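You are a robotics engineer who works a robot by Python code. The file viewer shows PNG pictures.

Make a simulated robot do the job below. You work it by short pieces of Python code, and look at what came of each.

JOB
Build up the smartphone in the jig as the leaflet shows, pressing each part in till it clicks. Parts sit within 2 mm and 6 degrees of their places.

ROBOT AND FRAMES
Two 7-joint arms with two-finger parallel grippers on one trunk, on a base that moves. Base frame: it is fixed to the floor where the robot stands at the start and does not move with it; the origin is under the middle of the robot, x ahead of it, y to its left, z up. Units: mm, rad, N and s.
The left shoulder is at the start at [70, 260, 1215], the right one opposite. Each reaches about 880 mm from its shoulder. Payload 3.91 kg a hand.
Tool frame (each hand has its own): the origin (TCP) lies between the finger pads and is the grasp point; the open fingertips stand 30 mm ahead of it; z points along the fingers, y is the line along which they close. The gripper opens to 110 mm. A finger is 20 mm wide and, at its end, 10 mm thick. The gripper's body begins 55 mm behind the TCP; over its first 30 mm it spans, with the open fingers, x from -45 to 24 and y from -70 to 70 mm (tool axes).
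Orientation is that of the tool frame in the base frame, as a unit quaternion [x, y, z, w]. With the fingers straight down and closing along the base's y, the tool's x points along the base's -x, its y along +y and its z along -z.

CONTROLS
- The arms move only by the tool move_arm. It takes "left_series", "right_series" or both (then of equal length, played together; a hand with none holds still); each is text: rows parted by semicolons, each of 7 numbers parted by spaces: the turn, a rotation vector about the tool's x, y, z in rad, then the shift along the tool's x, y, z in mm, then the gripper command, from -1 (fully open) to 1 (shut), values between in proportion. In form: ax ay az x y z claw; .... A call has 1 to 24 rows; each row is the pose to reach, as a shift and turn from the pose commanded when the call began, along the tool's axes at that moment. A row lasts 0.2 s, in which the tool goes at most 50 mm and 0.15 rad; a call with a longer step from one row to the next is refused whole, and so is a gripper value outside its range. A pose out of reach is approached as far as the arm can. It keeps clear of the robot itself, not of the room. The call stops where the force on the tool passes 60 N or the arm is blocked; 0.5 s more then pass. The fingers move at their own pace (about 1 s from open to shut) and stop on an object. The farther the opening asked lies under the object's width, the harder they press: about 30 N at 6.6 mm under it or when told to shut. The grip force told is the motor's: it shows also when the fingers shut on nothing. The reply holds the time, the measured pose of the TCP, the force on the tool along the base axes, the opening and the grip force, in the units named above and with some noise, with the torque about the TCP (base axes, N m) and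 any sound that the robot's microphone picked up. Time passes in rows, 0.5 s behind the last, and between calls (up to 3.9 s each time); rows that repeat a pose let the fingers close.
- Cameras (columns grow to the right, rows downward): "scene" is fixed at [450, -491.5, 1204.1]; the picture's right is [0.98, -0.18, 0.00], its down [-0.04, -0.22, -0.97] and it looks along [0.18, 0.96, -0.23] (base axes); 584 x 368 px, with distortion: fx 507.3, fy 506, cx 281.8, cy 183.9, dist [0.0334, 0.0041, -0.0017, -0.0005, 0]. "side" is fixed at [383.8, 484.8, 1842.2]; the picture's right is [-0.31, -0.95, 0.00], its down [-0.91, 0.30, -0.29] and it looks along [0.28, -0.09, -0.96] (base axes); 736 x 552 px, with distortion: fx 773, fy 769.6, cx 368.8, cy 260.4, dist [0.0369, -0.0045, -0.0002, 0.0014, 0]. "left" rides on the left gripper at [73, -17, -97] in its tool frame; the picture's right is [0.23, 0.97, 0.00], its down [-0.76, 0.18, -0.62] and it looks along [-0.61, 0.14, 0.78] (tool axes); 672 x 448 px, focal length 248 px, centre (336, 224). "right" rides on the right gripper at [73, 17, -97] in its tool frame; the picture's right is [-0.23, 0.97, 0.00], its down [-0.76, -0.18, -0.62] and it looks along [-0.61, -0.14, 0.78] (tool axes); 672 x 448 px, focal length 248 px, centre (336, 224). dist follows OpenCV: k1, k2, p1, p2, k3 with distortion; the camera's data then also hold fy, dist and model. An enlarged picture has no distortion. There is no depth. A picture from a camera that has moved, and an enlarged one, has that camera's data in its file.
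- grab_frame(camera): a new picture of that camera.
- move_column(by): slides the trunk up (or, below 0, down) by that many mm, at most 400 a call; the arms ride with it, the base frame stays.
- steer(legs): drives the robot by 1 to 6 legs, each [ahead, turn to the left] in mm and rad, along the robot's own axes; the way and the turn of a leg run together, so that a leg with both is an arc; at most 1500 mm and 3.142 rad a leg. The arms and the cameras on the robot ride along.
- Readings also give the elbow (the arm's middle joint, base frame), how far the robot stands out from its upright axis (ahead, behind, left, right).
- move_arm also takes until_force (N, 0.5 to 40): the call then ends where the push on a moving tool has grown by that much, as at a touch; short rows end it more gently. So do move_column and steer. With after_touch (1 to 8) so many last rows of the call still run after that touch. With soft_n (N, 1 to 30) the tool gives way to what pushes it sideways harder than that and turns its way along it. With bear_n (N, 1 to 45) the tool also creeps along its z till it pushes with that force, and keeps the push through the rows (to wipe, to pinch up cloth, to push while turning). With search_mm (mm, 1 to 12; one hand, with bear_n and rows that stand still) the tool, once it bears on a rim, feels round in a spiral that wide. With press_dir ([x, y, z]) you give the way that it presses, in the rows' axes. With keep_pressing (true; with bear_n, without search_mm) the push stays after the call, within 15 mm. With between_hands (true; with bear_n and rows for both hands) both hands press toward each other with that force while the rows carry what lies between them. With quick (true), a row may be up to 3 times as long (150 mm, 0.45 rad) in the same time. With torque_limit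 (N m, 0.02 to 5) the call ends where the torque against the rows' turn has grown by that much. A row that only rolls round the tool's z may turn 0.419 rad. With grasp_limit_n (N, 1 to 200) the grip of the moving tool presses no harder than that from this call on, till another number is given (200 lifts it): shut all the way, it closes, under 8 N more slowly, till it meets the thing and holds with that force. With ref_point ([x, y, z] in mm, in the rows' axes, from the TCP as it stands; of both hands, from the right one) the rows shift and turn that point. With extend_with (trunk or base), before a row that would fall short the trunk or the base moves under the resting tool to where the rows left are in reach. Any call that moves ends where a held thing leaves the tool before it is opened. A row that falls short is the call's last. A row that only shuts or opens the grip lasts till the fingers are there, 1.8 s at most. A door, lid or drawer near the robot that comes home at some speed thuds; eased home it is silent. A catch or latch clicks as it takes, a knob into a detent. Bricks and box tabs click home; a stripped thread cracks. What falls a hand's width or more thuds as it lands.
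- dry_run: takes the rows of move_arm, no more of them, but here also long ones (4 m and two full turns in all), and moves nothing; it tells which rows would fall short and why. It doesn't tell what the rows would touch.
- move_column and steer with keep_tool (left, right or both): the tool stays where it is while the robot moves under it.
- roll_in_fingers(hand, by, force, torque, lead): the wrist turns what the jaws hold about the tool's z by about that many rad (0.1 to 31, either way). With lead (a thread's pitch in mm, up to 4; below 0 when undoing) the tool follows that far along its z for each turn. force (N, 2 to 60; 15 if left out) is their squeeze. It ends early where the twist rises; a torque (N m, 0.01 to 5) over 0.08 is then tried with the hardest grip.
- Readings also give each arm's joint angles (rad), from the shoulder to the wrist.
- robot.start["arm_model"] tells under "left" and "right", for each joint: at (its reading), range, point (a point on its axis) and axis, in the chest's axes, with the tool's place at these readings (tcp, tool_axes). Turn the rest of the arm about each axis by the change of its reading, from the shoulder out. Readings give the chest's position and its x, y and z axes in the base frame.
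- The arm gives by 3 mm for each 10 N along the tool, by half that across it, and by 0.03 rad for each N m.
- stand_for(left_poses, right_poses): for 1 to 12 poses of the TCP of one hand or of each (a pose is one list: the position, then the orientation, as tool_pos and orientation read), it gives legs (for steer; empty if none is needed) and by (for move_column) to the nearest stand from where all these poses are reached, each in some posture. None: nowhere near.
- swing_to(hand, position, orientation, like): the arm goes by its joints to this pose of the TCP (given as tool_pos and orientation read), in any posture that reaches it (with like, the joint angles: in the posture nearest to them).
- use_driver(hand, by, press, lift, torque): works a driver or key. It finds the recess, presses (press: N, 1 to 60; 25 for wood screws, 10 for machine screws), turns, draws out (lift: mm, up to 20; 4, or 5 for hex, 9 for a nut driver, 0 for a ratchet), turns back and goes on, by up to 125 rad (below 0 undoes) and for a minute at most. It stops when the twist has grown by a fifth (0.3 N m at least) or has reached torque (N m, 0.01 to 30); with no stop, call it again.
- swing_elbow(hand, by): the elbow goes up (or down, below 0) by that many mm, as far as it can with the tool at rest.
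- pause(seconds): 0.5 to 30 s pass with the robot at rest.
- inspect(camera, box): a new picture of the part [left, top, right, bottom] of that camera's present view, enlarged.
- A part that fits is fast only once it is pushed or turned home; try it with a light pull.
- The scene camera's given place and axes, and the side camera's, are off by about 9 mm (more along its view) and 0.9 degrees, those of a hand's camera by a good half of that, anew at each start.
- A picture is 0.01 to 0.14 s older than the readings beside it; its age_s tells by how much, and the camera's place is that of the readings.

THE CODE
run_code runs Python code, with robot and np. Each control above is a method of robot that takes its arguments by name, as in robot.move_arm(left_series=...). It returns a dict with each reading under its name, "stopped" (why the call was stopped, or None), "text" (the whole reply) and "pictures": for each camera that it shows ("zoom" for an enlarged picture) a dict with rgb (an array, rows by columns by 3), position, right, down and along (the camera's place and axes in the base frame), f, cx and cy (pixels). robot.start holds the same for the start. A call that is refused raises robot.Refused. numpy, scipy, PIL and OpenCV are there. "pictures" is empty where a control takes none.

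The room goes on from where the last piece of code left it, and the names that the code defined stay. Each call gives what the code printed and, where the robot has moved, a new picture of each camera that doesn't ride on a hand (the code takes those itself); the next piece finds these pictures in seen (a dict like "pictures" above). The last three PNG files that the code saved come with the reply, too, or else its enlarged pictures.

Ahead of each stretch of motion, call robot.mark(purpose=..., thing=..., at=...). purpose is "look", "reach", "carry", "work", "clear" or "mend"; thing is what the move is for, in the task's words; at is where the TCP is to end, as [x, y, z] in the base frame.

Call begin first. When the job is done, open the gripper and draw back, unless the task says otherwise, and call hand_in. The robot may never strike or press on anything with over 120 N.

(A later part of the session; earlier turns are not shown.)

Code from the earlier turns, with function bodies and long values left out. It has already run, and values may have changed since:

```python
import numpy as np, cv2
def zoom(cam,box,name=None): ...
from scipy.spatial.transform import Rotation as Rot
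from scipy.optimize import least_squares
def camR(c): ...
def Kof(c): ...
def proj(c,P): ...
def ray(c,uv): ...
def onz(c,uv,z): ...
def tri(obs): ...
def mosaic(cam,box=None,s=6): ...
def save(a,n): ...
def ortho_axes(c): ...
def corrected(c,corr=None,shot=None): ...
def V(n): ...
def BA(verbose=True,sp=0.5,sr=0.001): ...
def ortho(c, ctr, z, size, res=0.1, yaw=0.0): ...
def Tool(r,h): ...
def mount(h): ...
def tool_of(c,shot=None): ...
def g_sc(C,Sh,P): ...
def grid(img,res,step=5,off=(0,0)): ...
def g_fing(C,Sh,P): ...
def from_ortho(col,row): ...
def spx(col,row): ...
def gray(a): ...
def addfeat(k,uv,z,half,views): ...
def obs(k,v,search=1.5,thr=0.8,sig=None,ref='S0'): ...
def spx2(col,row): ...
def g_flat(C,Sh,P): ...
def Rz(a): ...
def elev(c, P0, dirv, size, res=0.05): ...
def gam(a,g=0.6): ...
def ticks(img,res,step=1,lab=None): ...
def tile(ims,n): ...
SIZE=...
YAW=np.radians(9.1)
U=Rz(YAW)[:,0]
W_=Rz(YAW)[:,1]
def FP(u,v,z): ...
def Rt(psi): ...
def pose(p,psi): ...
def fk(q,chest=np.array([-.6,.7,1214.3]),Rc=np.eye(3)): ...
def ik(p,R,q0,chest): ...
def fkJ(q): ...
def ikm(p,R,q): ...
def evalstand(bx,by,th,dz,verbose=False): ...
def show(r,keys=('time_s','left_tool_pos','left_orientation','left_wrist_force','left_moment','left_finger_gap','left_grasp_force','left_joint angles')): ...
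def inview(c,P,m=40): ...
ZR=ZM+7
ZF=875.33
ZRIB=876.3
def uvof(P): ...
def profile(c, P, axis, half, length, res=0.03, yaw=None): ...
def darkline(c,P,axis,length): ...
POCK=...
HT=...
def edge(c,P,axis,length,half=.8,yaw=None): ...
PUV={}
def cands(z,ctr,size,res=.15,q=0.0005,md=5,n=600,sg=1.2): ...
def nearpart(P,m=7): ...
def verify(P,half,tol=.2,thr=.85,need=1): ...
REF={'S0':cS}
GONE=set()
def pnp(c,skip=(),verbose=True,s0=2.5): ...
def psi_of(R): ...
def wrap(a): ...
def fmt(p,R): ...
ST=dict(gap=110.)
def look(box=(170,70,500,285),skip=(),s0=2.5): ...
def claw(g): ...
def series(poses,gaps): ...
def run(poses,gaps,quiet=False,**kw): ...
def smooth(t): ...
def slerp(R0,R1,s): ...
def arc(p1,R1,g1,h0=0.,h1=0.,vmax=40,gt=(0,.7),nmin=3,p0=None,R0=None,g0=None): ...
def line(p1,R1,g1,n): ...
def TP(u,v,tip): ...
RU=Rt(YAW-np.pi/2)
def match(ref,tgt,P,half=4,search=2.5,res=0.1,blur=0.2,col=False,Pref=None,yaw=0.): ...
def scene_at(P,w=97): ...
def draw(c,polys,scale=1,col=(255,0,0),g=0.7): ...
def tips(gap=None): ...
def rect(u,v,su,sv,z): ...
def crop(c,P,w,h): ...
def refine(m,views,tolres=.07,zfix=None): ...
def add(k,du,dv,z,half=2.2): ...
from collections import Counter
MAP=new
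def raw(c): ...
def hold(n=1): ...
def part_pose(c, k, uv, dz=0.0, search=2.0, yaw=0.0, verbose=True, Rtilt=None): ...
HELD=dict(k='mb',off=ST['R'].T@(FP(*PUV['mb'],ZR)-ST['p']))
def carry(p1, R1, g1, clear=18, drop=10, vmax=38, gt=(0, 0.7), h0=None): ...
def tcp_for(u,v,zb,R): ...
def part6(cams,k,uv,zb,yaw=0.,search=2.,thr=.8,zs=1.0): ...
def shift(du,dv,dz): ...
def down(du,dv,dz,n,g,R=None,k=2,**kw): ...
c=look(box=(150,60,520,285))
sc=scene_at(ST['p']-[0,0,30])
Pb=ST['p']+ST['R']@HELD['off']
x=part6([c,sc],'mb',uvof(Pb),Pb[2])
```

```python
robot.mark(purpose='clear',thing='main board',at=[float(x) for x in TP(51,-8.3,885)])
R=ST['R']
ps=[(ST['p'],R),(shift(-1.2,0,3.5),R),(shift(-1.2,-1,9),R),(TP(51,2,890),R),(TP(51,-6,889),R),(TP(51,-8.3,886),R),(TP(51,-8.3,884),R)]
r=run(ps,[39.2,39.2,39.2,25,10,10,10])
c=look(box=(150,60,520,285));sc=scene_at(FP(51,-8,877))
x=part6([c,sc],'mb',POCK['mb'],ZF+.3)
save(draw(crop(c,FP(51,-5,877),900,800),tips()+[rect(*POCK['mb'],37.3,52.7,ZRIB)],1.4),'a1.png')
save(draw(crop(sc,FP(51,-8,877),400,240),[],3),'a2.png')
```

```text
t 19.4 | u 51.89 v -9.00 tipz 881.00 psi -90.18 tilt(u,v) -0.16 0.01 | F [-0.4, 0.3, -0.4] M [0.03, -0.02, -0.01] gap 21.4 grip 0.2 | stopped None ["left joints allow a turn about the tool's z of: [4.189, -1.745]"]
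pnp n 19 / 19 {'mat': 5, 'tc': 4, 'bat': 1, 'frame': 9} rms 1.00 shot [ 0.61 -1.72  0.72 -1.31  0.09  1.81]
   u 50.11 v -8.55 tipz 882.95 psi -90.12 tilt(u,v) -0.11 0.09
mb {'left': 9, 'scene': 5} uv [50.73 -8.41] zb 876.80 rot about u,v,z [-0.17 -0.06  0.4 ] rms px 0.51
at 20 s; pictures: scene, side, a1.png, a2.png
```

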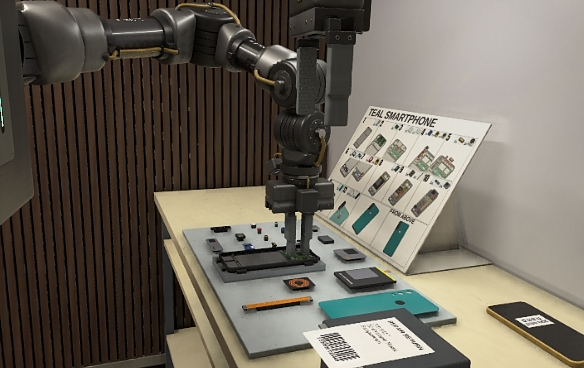

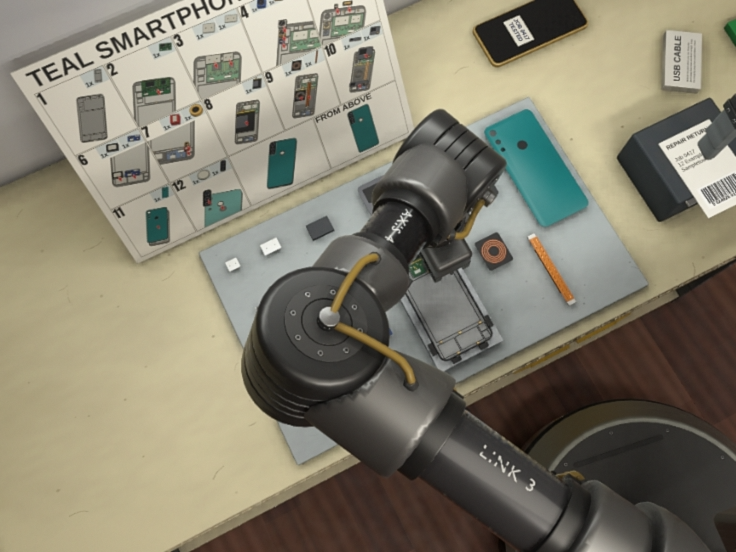

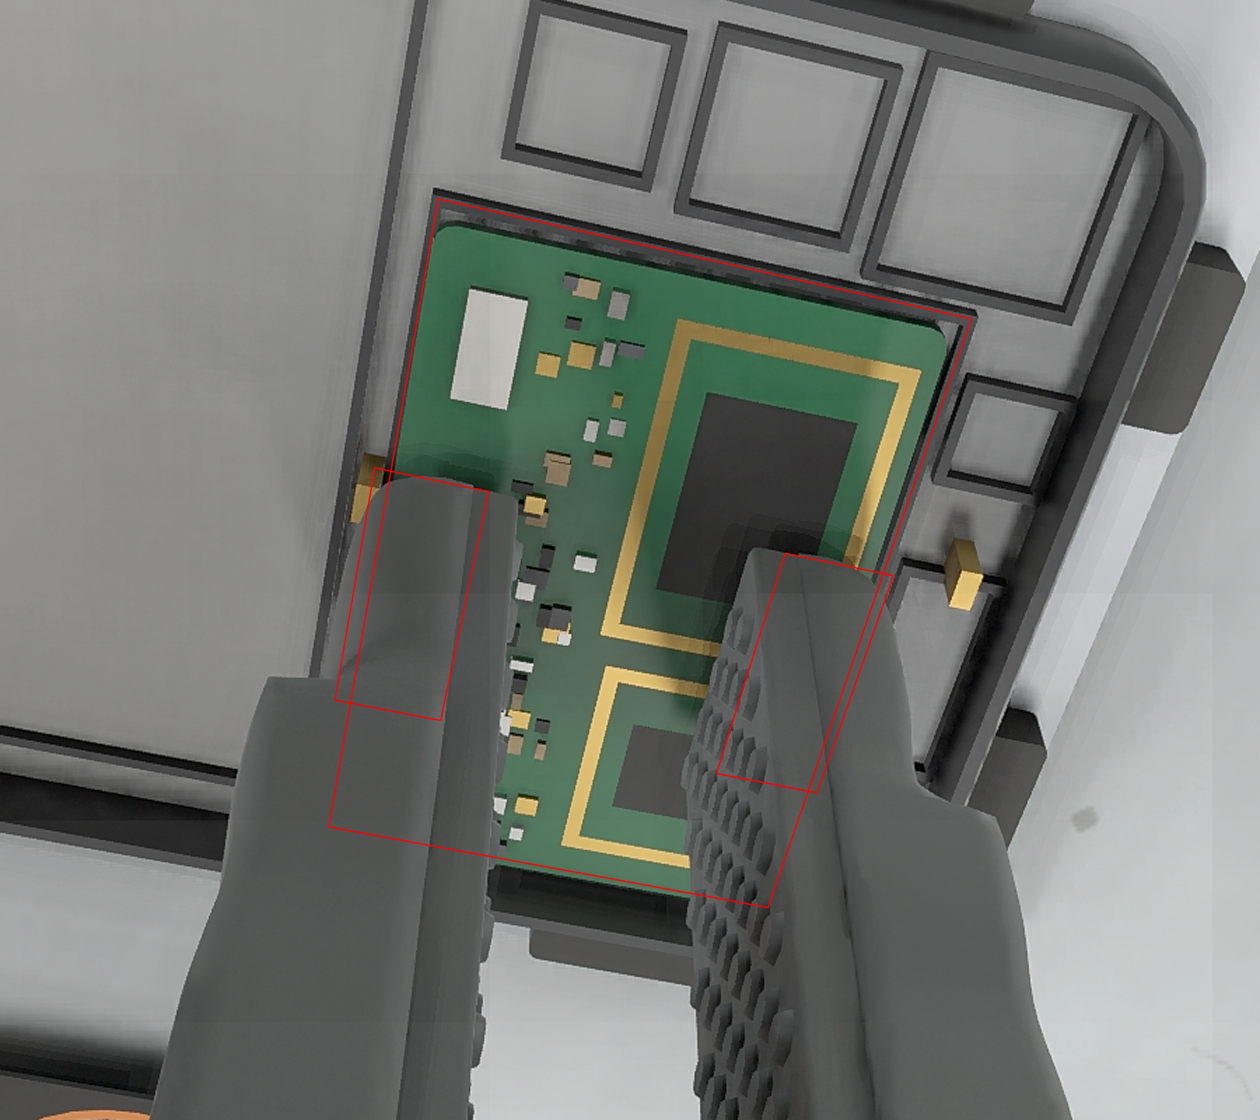

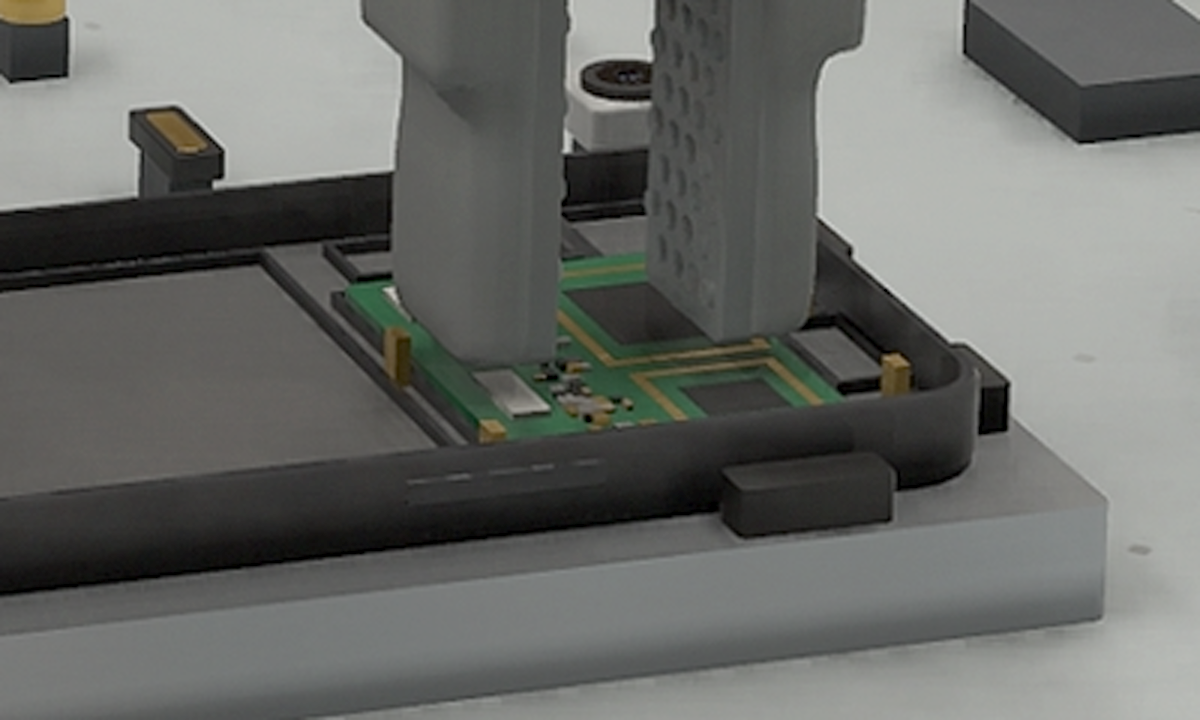

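```python
robot.mark(purpose='work',thing='main board',at=[float(x) for x in TP(51,-8.3,876.5)])
r=down(.9,0,-12,8,10,until_force=15,grasp_limit_n=200)
print(r['text'])
c=look(box=(150,60,520,285));sc=scene_at(FP(51,-8,877))
x=part6([c,sc],'mb',POCK['mb'],ZF+.3)
save(draw(crop(c,FP(51,-5,877),900,800),tips()+[rect(*POCK['mb'],37.3,52.7,ZRIB)],1.4),'a1.png')
save(draw(crop(sc,FP(51,-8,877),400,240),[],3),'a2.png')
```

```text
t 22.2 | u 50.51 v -9.39 tipz 876.00 psi -90.18 tilt(u,v) -0.32 0.03 | F [-1.6, 0.3, 3.3] M [-0.03, 0.08, -0.02] gap 11.0 grip 0.6 | stopped stopped in row 8 (left hand): the force on the tool changed by as much as was asked; the commanded pose now lies on the row's line, as far along as the tool got ["left joints allow a turn about the tool's z of: [4.189, -1.745]", 'heard: snap', "stopped in row 8 (left hand): the force on the tool changed by as much as was asked; the commanded pose now lies on the row's line, as far along as the tool got"]
time_s: 22.2
left_tool_pos: [647.6, 327.8, 906.0]
left_orientation: [0.65, 0.76, -0.002, -0.002]
left_wrist_force: [-1.6, 0.3, 3.3]
left_moment: [-0.03, 0.08, -0.02]
left_finger_gap: 11.0
left_grasp_force: 0.6
left_joint angles: [1.747, 0.733, -2.039, 1.777, -1.208, 0.065, 1.178]
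left_elbow: [501.8, 494.6, 1255.5]
right_tool_pos: [591.3, 20.9, 1181.1]
right_orientation: [-0.002, 1.0, -0.001, 0.0]
right_wrist_force: [0.6, 0.0, -0.5]
right_moment: [0.03, -0.01, 0.03]
right_finger_gap: 110.3
right_grasp_force: 0.1
right_joint angles: [2.351, -0.056, -1.899, 1.614, -1.148, 0.763, -3.007]
right_elbow: [479.0, -208.7, 1474.0]
left joints allow a turn about the tool's z of: [4.189, -1.745]
trunk travel left (down, up): [-727.0, 213.0]
robot x, y, heading: [134.2, 0.2, 0.002]
stands out: [572.0, 284.0, 573.0, 323.0]
chest position: [135.9, -0.6, 1216.3]
chest axes: [[1.0, 0.0018, 0.0006], [-0.0018, 1.0, 0.0], [-0.0006, 0.0, 1.0]]
heard: snap
stopped in row 8 (left hand): the force on the tool changed by as much as was asked; the commanded pose now lies on the row's line, as far along as the tool got
pnp n 17 / 20 {'mat': 3, 'tc': 4, 'frame': 10} rms 0.95 shot [ 1.32 -1.68  0.16 -0.98 -0.53  1.48]
   u 50.96 v -8.20 tipz 878.34 psi -90.12 tilt(u,v) -0.38 0.02
mb {'left': 9, 'scene': 3} uv [51.07 -8.34] zb 875.56 rot about u,v,z [-0.28 -0.31  0.32] rms px 0.62
at 22 s; pictures: scene, side, a1.png, a2.png
```

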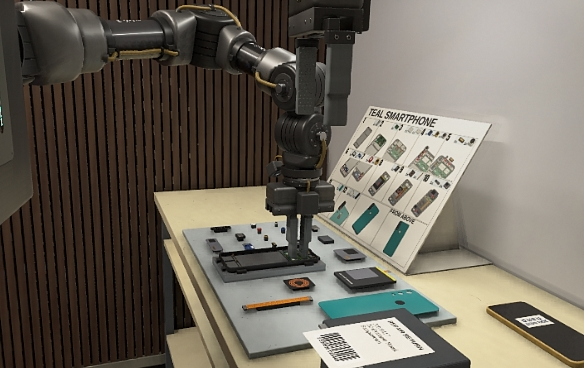

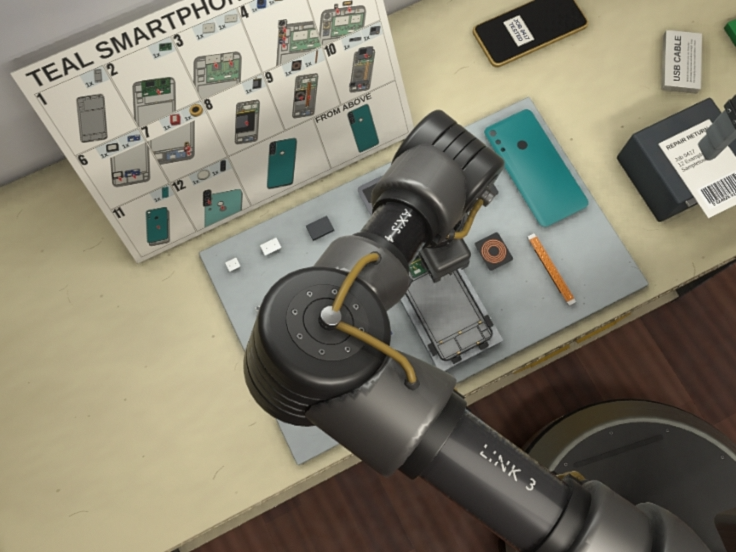

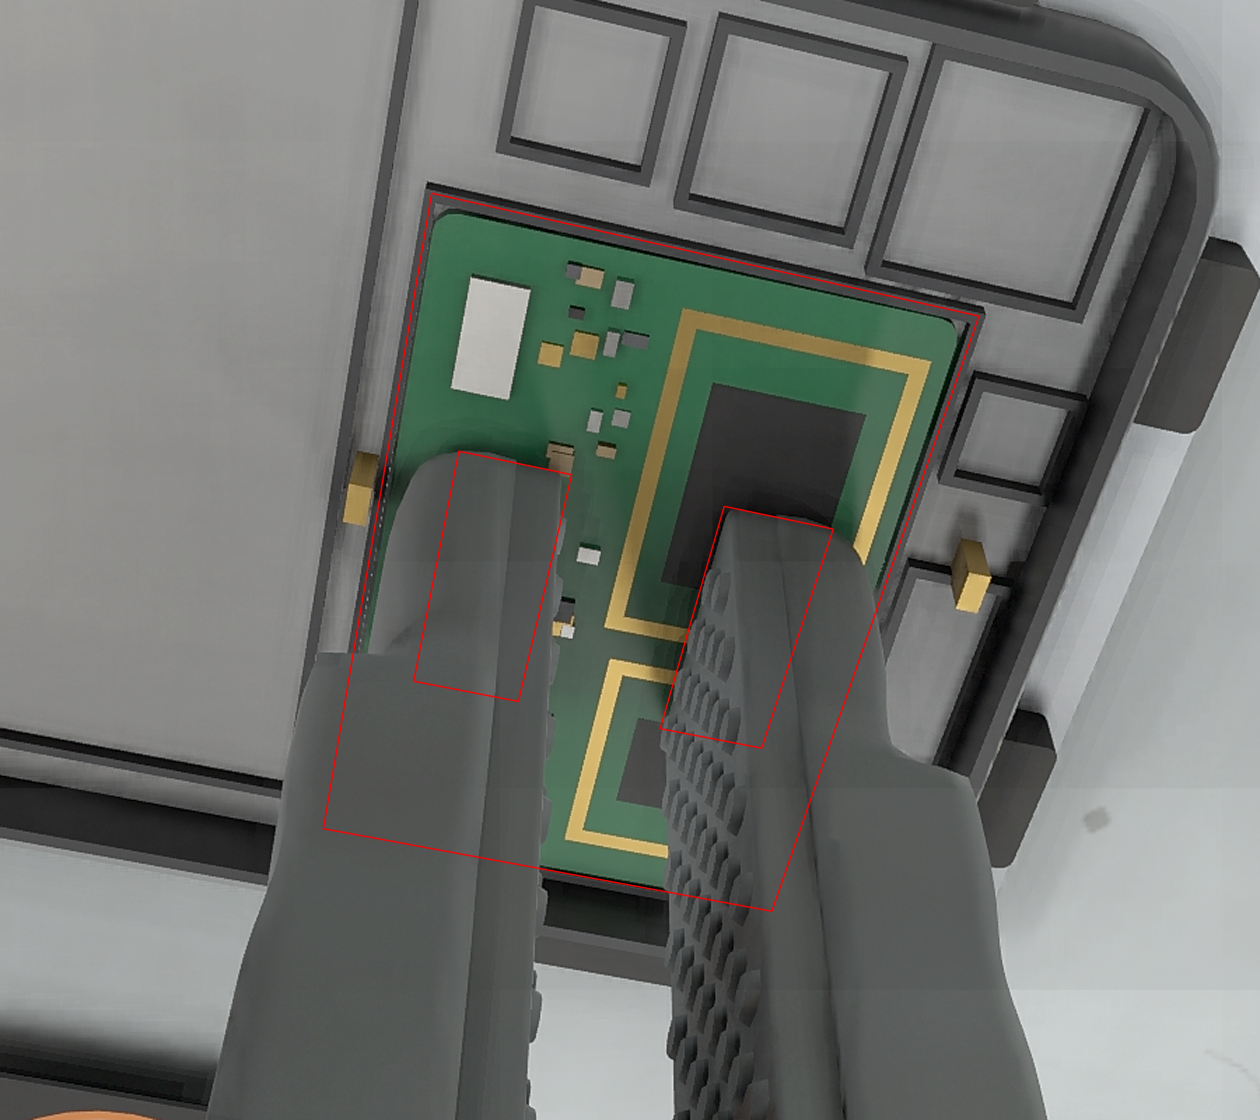

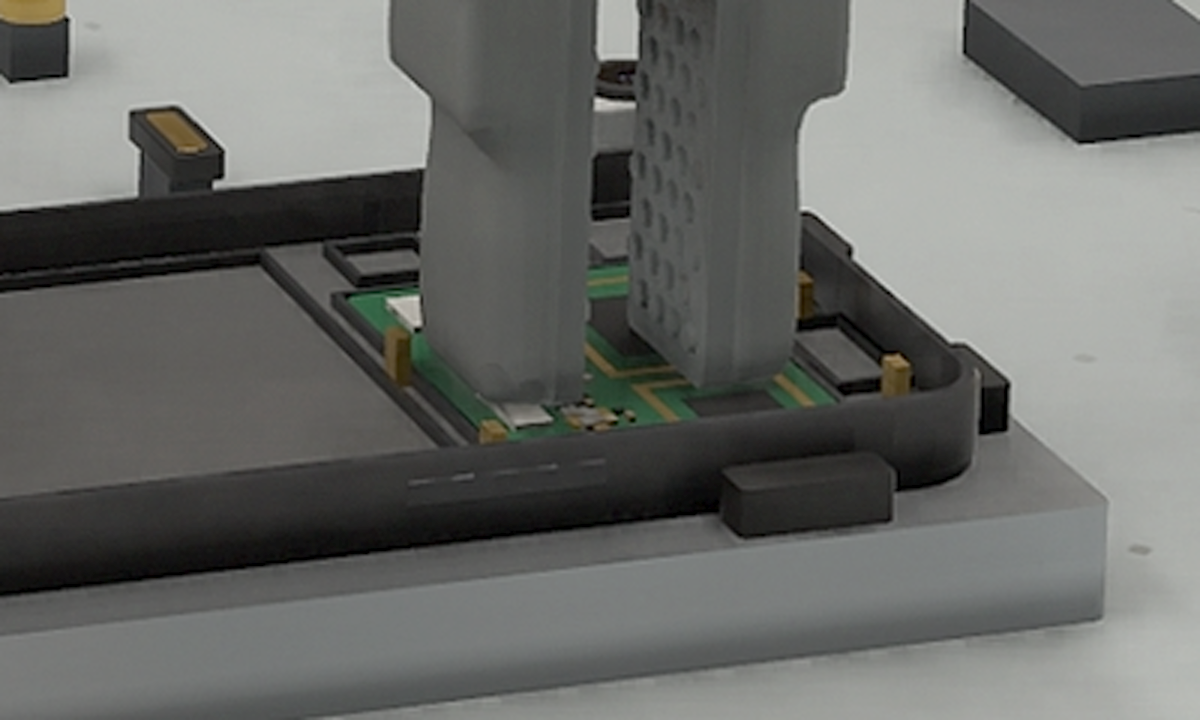

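```python
SH0=np.array([0,0,0,-.7,-.2,1.6])
def pnp(c,skip=(),verbose=True,s0=2.5):
    shot=SH0.copy()
    for search in(s0,0.7):
        cc=corrected(c,None,shot);P3=[];UV=[];ids=[]
        for i,m in enumerate(MAP):
            if m['own'] in GONE or m['own'] in skip or not inview(cc,m['P'],30): continue
            d,s=match(REF[m['ref']],cc,m['P'],m['half'],search,Pref=m.get('Pref'))
            if d is not None and s>.82: P3.append(m['P']);UV.append(proj(cc,m['P']+d)[0]);ids.append(i)
        P3=np.array(P3);UV=np.array(UV)
        def f(x,sc): 
            e=(proj(corrected(c,None,x),P3)-UV);n=np.linalg.norm(e,axis=1,keepdims=True)+1e-9
            return np.r_[(e/n*sc*np.sqrt(np.log1p((n/sc)**2))/.6).ravel(),(x-SH0)/np.array([.0012]*3+[.9]*3)]
        for sc in(10,4,1.2):
            sol=least_squares(f,shot,args=(sc,),x_scale=[.001]*3+[1]*3);shot=sol.x
    e=np.linalg.norm(proj(corrected(c,None,shot),P3)-UV,axis=1);inl=e<2
    cc=corrected(c,None,shot);p,R=tool_of(c,shot);cc['tool']=(p,R);cc['inl']=[ids[i] for i in np.where(inl)[0]]
    cov=np.linalg.inv(sol.jac.T@sol.jac);Jt=np.array([(lambda q:q[0]+q[1][:,2]*30)(tool_of(c,shot+d*1e-5))-(p+R[:,2]*30) for d in np.eye(6)]).T/1e-5
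    if verbose:
        print('pnp n',inl.sum(),'/',len(e),dict(Counter(MAP[i]['own'] for i in cc['inl'])),'rms %.2f'%np.sqrt((e[inl]**2).mean()),'shot',shot*[1e3,1e3,1e3,1,1,1],'sd',np.sqrt(np.diag(Jt@cov@Jt.T)));print('  ',fmt(p,R))
    return cc
def look(box=(140,20,540,285),skip=(),s0=2.5):
    c=pnp(mosaic('left',box),skip,s0=s0);ST['p'],ST['R']=c['tool'];ST['c']=c;return c
def seated(k,uv,zb):
    for m in [m for m in MAP if m['own']==k]:
        MAP.append(dict(m,own=k+'_in',Pref=m['P'],P=m['P']-FP(*PUV[k],ZR)+FP(*uv,zb)))
POCK['shB']=(59.15,1.6);POCK['shS']=(59.15,-22.25)
def reach(k,thing,R,gap,tip,du=0,dv=0,hover=9,clear=18,**kw):
    G=TP(PUV[k][0]+du,PUV[k][1]+dv,tip);ST['G']=G;ST['GR']=R;ST['k']=k;ST['thing']=thing
    robot.mark(purpose='reach',thing=thing,at=[float(x) for x in G])
    ps,gs=carry(G+[0,0,hover],R,gap,clear=clear,gt=(.12,.7),**kw)
    r=run(ps,gs,grasp_limit_n=200);c=look();print('   want',fmt(G,R));return c
def view_part(c,k,uv,zt,name='a1.png',size=(30,40),res=.04,extra=[]):
    o=gam(ortho(c,FP(*uv,zt),zt,size,res,YAW),.7).copy();h,w=o.shape[:2]
    for su,sv in [SIZE[k]]+extra:
        for sgn in(1,-1):
            r_=int(round((h-1)/2+sgn*su/2/res));c_=int(round((w-1)/2+sgn*sv/2/res))
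            if 0<=r_<h:o[r_,::3]=(255,0,0)
            if 0<=c_<w:o[::3,c_]=(255,0,0)
    o=ticks(o,res)
    if name: save(o,name)
    return o
c=reach('shS','small shield',RU,21,867.3,dv=10.25)
save(cv2.resize(c['rgb'],None,fx=.5,fy=.5,interpolation=cv2.INTER_AREA),'a2.png');view_part(c,'shS',PUV['shS'],ZR+1.4)
```

```text
t 25.9 | u 159.13 v 230.55 tipz 874.80 psi -89.86 tilt(u,v) 0.15 -0.17 | F [-1.1, -0.8, -0.3] M [0.02, 0.02, 0.02] gap 21.4 grip 0.1 | stopped None ["left joints allow a turn about the tool's z of: [3.491, -2.967]"]
pnp n 13 / 14 {'mat': 11, 'shS': 2} rms 0.27 shot [ 0.34  0.78  0.82 -1.19 -0.85  1.52] sd [0.04 0.07 0.11]
   u 157.92 v 228.70 tipz 875.04 psi -89.83 tilt(u,v) 0.19 -0.13
   want u 158.49 v 229.22 tipz 867.30 psi -90.00 tilt(u,v) 0.00 0.00
at 26 s; pictures: scene, side, a2.png, a1.png
```

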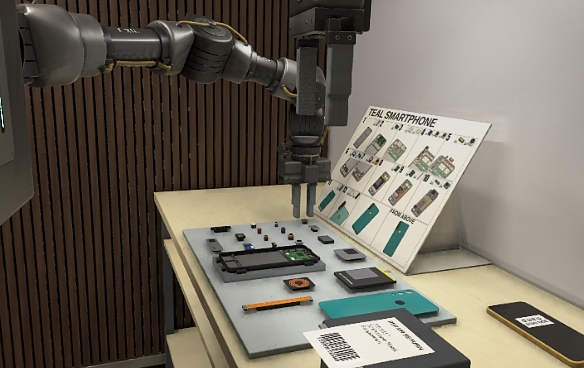

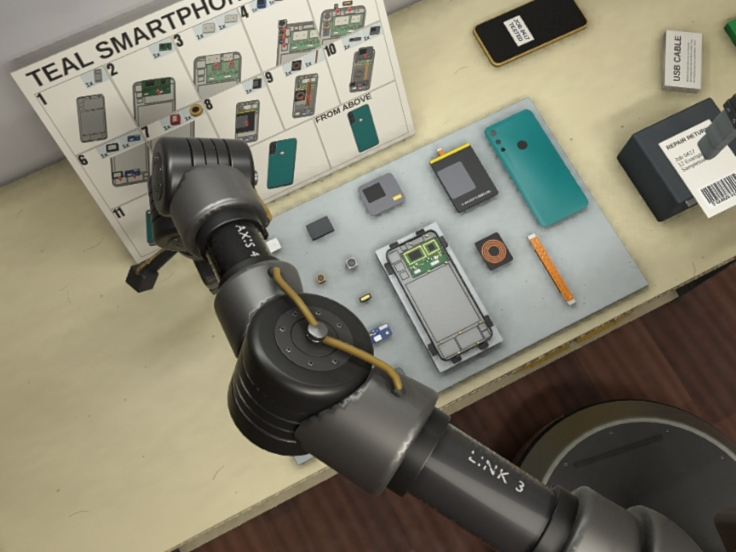

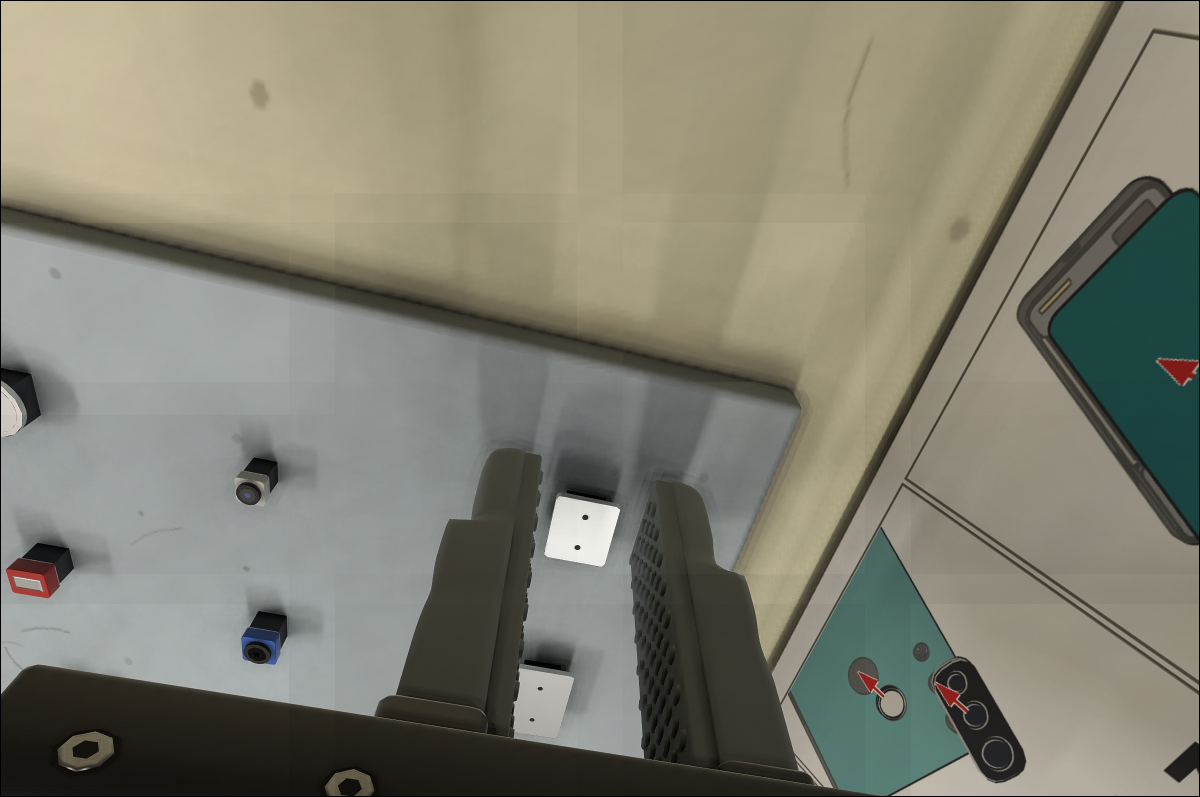

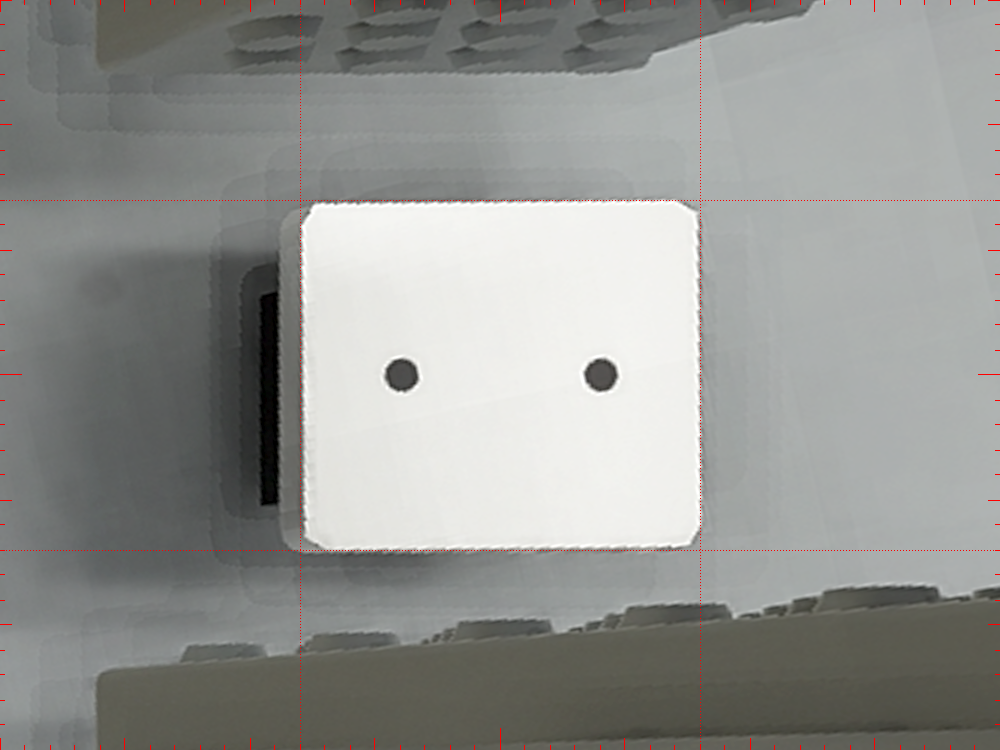

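```python
def grasp(force=6,G=None,n=3,skip=None):
    G=ST['G'] if G is None else G;k=ST['k'];R=ST['R'];g=ST['gap']
    ps,gs=line(G,R,g,n);r=run(ps+[ps[-1]],gs+[0],grasp_limit_n=force)
    GONE.add(k);c=look();return c
def set_held(k,uv,zb):
    HELD.clear();HELD.update(k=k,off=ST['R'].T@(FP(*uv,zb)-ST['p']));print('held',HELD)
c=grasp()
view_part(c,'shS',PUV['shS'],ZR+1.4,size=(22,36))
sc=scene_at(ST['p']-[0,0,30]);save(draw(crop(sc,ST['p']-[0,0,30],240,140),tips()+[rect(*PUV['shS'],*SIZE['shS'],ZR+1.4)],4),'a2.png')
```

```text
t 27.7 | u 159.64 v 231.18 tipz 864.80 psi -89.86 tilt(u,v) 0.15 -0.17 | F [-0.1, 0.1, 0.5] M [-0.01, 0.01, -0.02] gap 13.6 grip 6.2 | stopped None ["left joints allow a turn about the tool's z of: [3.491, -2.967]"]
pnp n 8 / 8 {'mat': 8} rms 0.78 shot [ 0.07 -0.07 -0.1  -0.78 -0.32  2.02] sd [0.06 0.08 0.12]
   u 158.92 v 229.46 tipz 867.18 psi -89.83 tilt(u,v) 0.32 -0.28
at 28 s; pictures: scene, side, a1.png, a2.png
```

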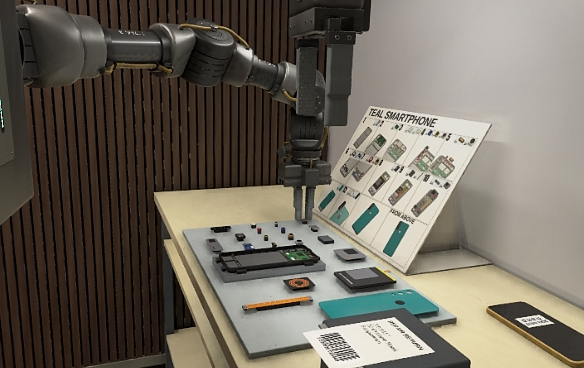

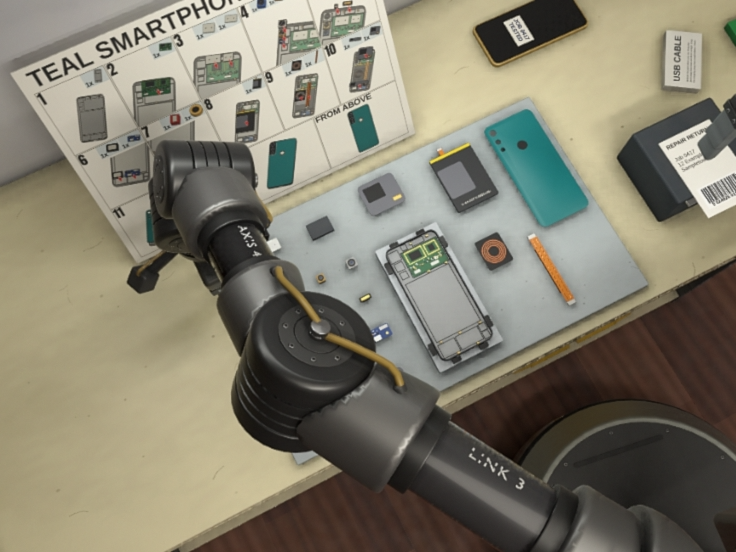

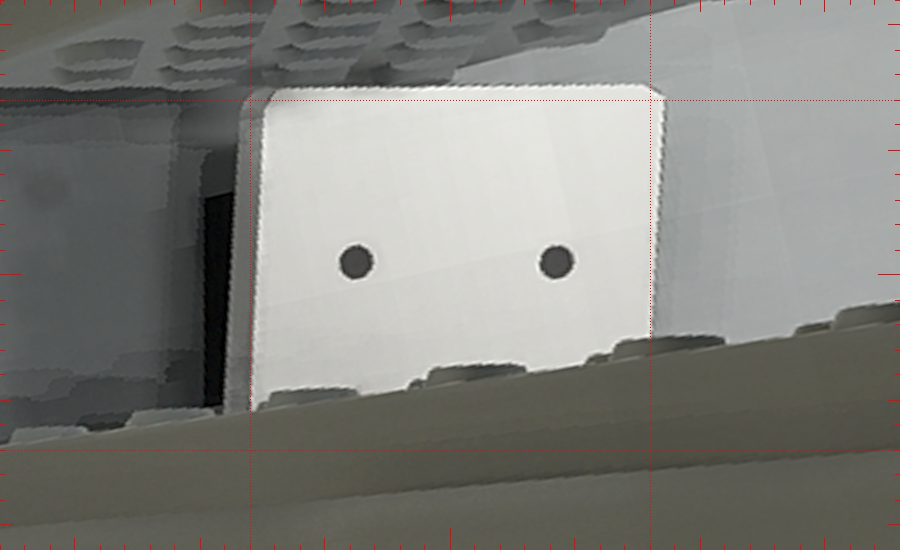

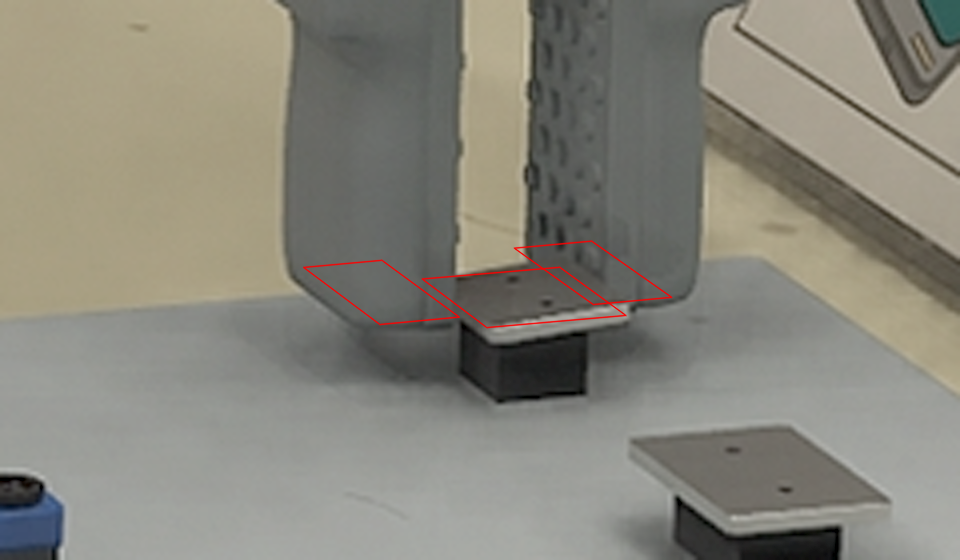

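```python
seated('mb',(51.08,-8.3),ZF+.05)
def take(k,thing,R,uv,hover_zb,final_zb,**kw):
    G=tcp_for(*uv,hover_zb,R)
    robot.mark(purpose='carry',thing=thing,at=[float(x) for x in tcp_for(*uv,final_zb,R)])
    ps,gs=carry(G,R,0,**kw);r=run(ps,gs);return inhand(k,uv)
def inhand(k,uv=None,size=None):
    c=look();Pb=ST['p']+ST['R']@HELD['off'];print('   part by offset',uvof(Pb),'zb %.2f'%Pb[2],'target',uv);ST['Pb']=Pb
    size=size or tuple(np.minimum(np.array(SIZE[k])+[14,20],[100,100]));res=max(.04,max(size)/1100)
    o=view_part(c,k,uvof(Pb),Pb[2]+HT[k],None,size,res)
    sc=scene_at(ST['p']-[0,0,30]);ST['sc']=sc
    s=draw(crop(sc,Pb,260,150),tips()+[rect(*uvof(Pb),*SIZE[k],Pb[2]+HT[k])],3.5)
    save(o,'a1.png');save(s,'a2.png');return c
set_held('shS',PUV['shS']+[.5,0],ZR+.35)
c=take('shS','small shield',RU,POCK['shS'],885.5,878.5)
x=part6([c,ST['sc']],'shS',uvof(ST['Pb']),ST['Pb'][2],zs=.3)
```

```text
held {'k': 'shS', 'off': array([-10.34,  -0.12,  29.46])}
t 31.3 | u 59.21 v -9.47 tipz 884.20 psi -89.86 tilt(u,v) 0.03 0.32 | F [-0.7, -0.1, -0.6] M [-0.01, 0.01, 0.0] gap 13.5 grip 6.4 | stopped None ["left joints allow a turn about the tool's z of: [4.189, -1.745]"]
pnp n 25 / 28 {'mat': 5, 'tc': 4, 'bat': 1, 'frame': 10, 'jig': 1, 'mb_in': 4} rms 1.07 shot [ 0.02 -3.54  0.55 -0.49  0.39  1.51] sd [0.02 0.03 0.07]
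   u 58.90 v -10.32 tipz 884.44 psi -89.80 tilt(u,v) 0.06 0.23
   part by offset [ 58.84 -20.55] zb 884.94 target (59.15, -22.25)
shS {'left': 2, 'scene': 2} uv [ 58.83 -20.51] zb 884.99 rot about u,v,z [ 0.31 -0.    0.01] rms px 0.65
at 31 s; pictures: scene, side, a1.png, a2.png
```

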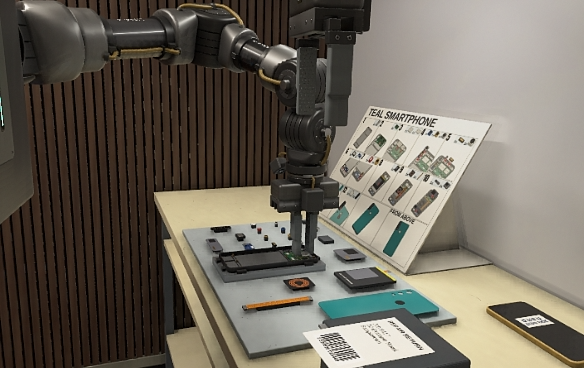

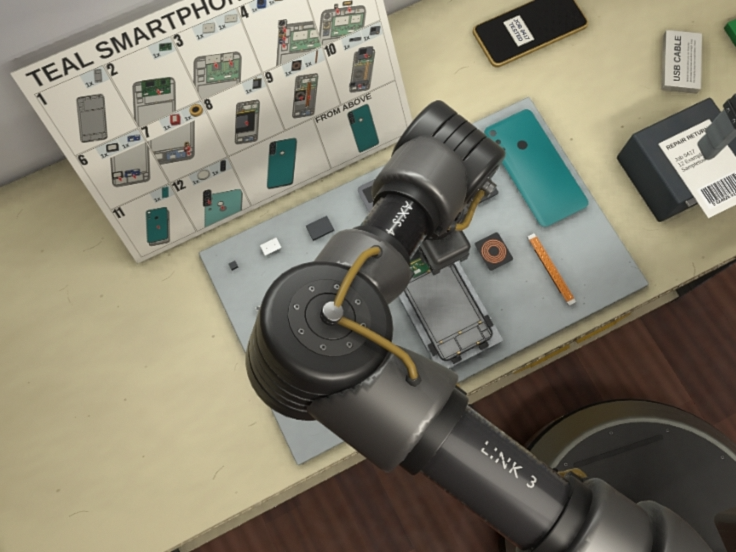

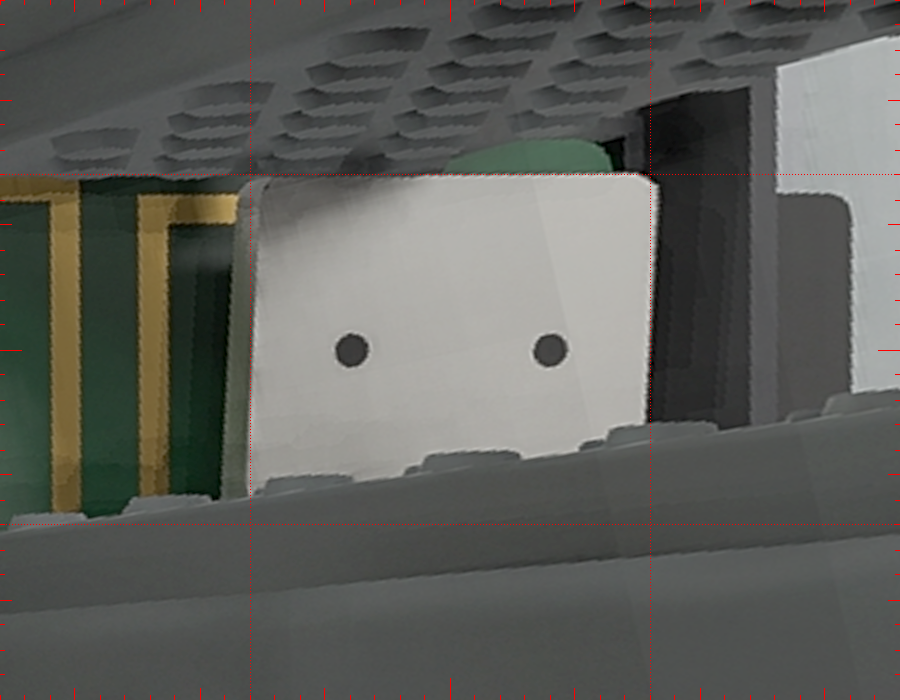

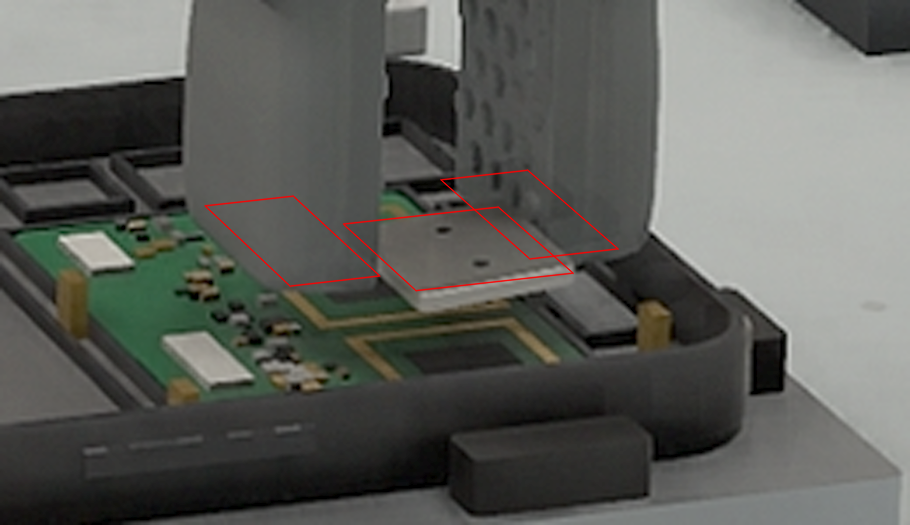

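```python
def lower(k,uv,tip_end,n=None,f=3,cur=None,kk=1,R=None):
    cur=uvof(ST['Pb']) if cur is None else np.asarray(cur);d=np.asarray(uv)-cur;dz=tip_end-(ST['p'][2]-30)
    r=down(d[0],d[1],dz,n or max(2,int(np.ceil(-dz/1.5))),0,R=R,k=kk,until_force=f);return inhand(k,uv)
c=lower('shS',POCK['shS'],877.6,cur=(58.83,-20.51))
```

```text
t 32.7 | u 59.53 v -12.56 tipz 877.60 psi -89.86 tilt(u,v) 0.03 0.32 | F [0.2, 0.0, 1.6] M [-0.01, 0.0, -0.03] gap 13.5 grip 6.1 | stopped None ["left joints allow a turn about the tool's z of: [4.189, -1.745]"]
pnp n 22 / 25 {'mat': 3, 'tc': 4, 'bat': 1, 'frame': 10, 'jig': 1, 'mb_in': 3} rms 1.13 shot [-1.05 -1.25 -0.77 -0.68  0.1   0.53] sd [0.02 0.03 0.08]
   u 59.38 v -12.22 tipz 878.06 psi -89.89 tilt(u,v) 0.03 0.14
   part by offset [ 59.29 -22.5 ] zb 878.57 target (59.15, -22.25)
at 33 s; pictures: scene, side, a1.png, a2.png
```

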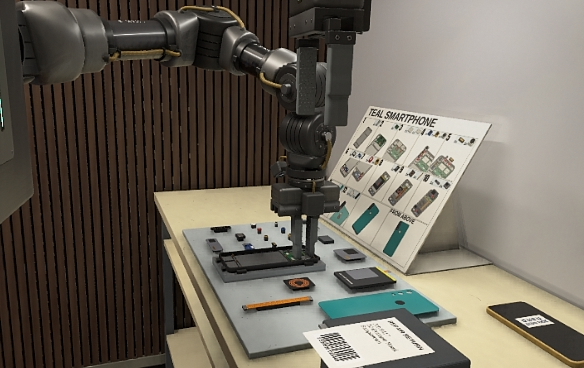

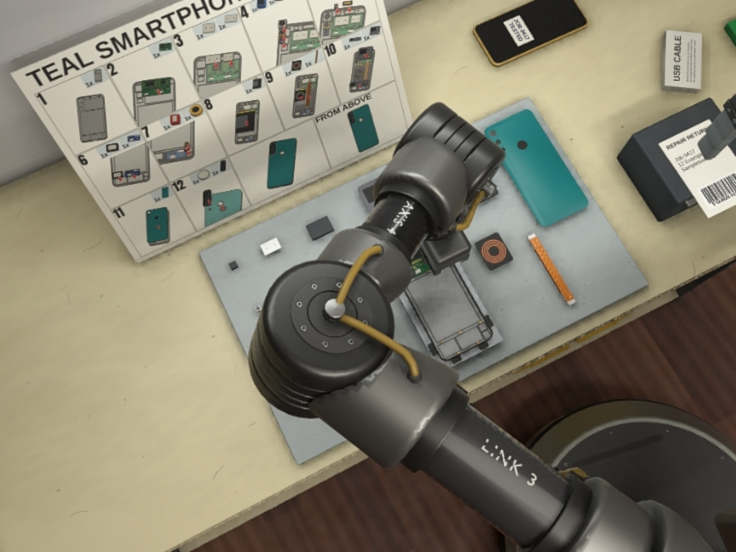

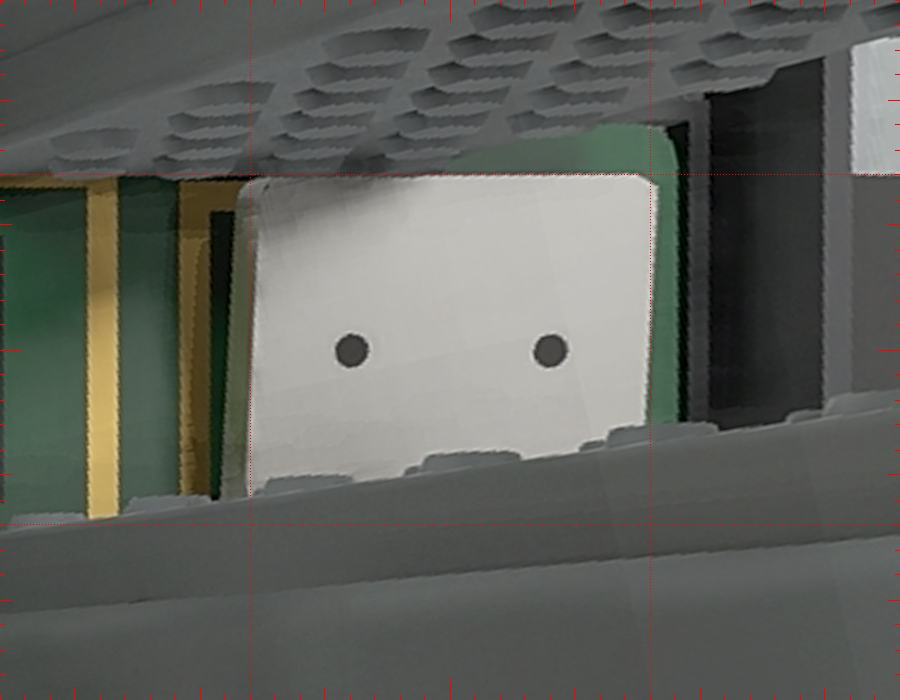

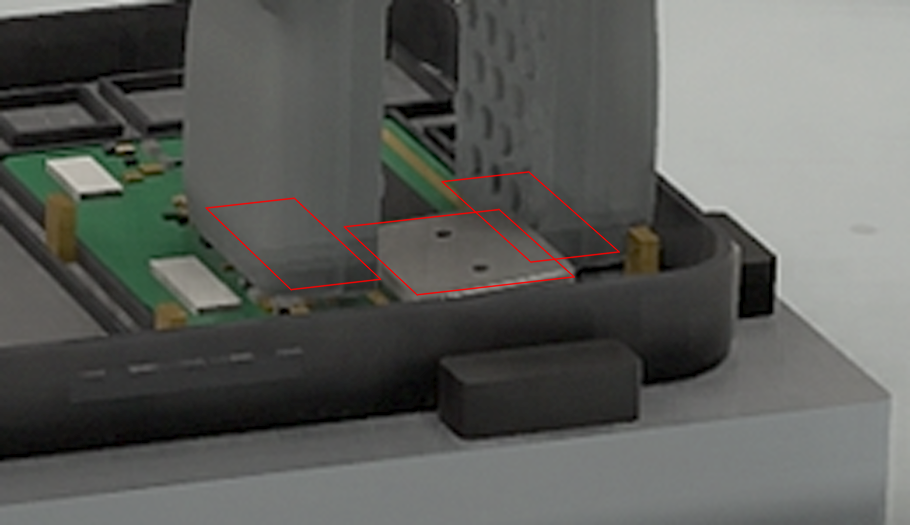

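```python
def release(k,thing,gopen,puv,gpress,tip_hover,R=None,up=884.5,zb=None,first=(0,0)):
    R0=ST['R'];R=R0 if R is None else R;G=TP(*puv,tip_hover);p0=ST['p']
    robot.mark(purpose='clear',thing=thing,at=[float(x) for x in G])
    top=max(up+30,p0[2]+3);p1=np.r_[(p0+first[0]*U+first[1]*W_)[:2],top]
    ps,gs=arc(G,R,gpress,5,7,vmax=14,gt=(.0,.45),nmin=4,p0=p1,R0=R0,g0=gopen)
    r=run([(p0,R0),(p1,R0)]+ps,[gopen,gopen]+gs,grasp_limit_n=8)
    return check(k,POCK[k],zb)
def check(k,uv,zb,g=.7):
    c=look();size=tuple(np.minimum(np.array(SIZE[k])+[14,20],[100,100]));res=max(.04,max(size)/1100)
    save(view_part(c,k,uv,zb+HT[k],None,size,res),'a1.png')
    sc=scene_at(FP(*uv,zb+3));ST['sc']=sc
    save(draw(crop(sc,FP(*uv,zb+3),260,150),tips()+[rect(*uv,*SIZE[k],zb+HT[k])],3.5),'a2.png');return c
ZB=ZF+1.05
c=release('shS','small shield',17.2,POCK['shS'],3,884,zb=ZB+1.4)
```

```text
t 34.7 | u 60.29 v -21.69 tipz 882.70 psi -89.86 tilt(u,v) -0.06 0.25 | F [0.1, 0.3, 0.1] M [-0.01, -0.02, 0.03] gap 2.0 grip 0.1 | stopped None ["left joints allow a turn about the tool's z of: [4.189, -1.745]"]
pnp n 32 / 38 {'mat': 8, 'tc': 2, 'bat': 1, 'coil': 4, 'frame': 9, 'jig': 1, 'mb_in': 7} rms 1.22 shot [-2.83 -2.32 -0.63 -1.45  0.71  2.05] sd [0.02 0.02 0.04]
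   u 59.97 v -22.52 tipz 884.31 psi -89.87 tilt(u,v) -0.02 0.03
at 35 s; pictures: scene, side, a1.png, a2.png
```

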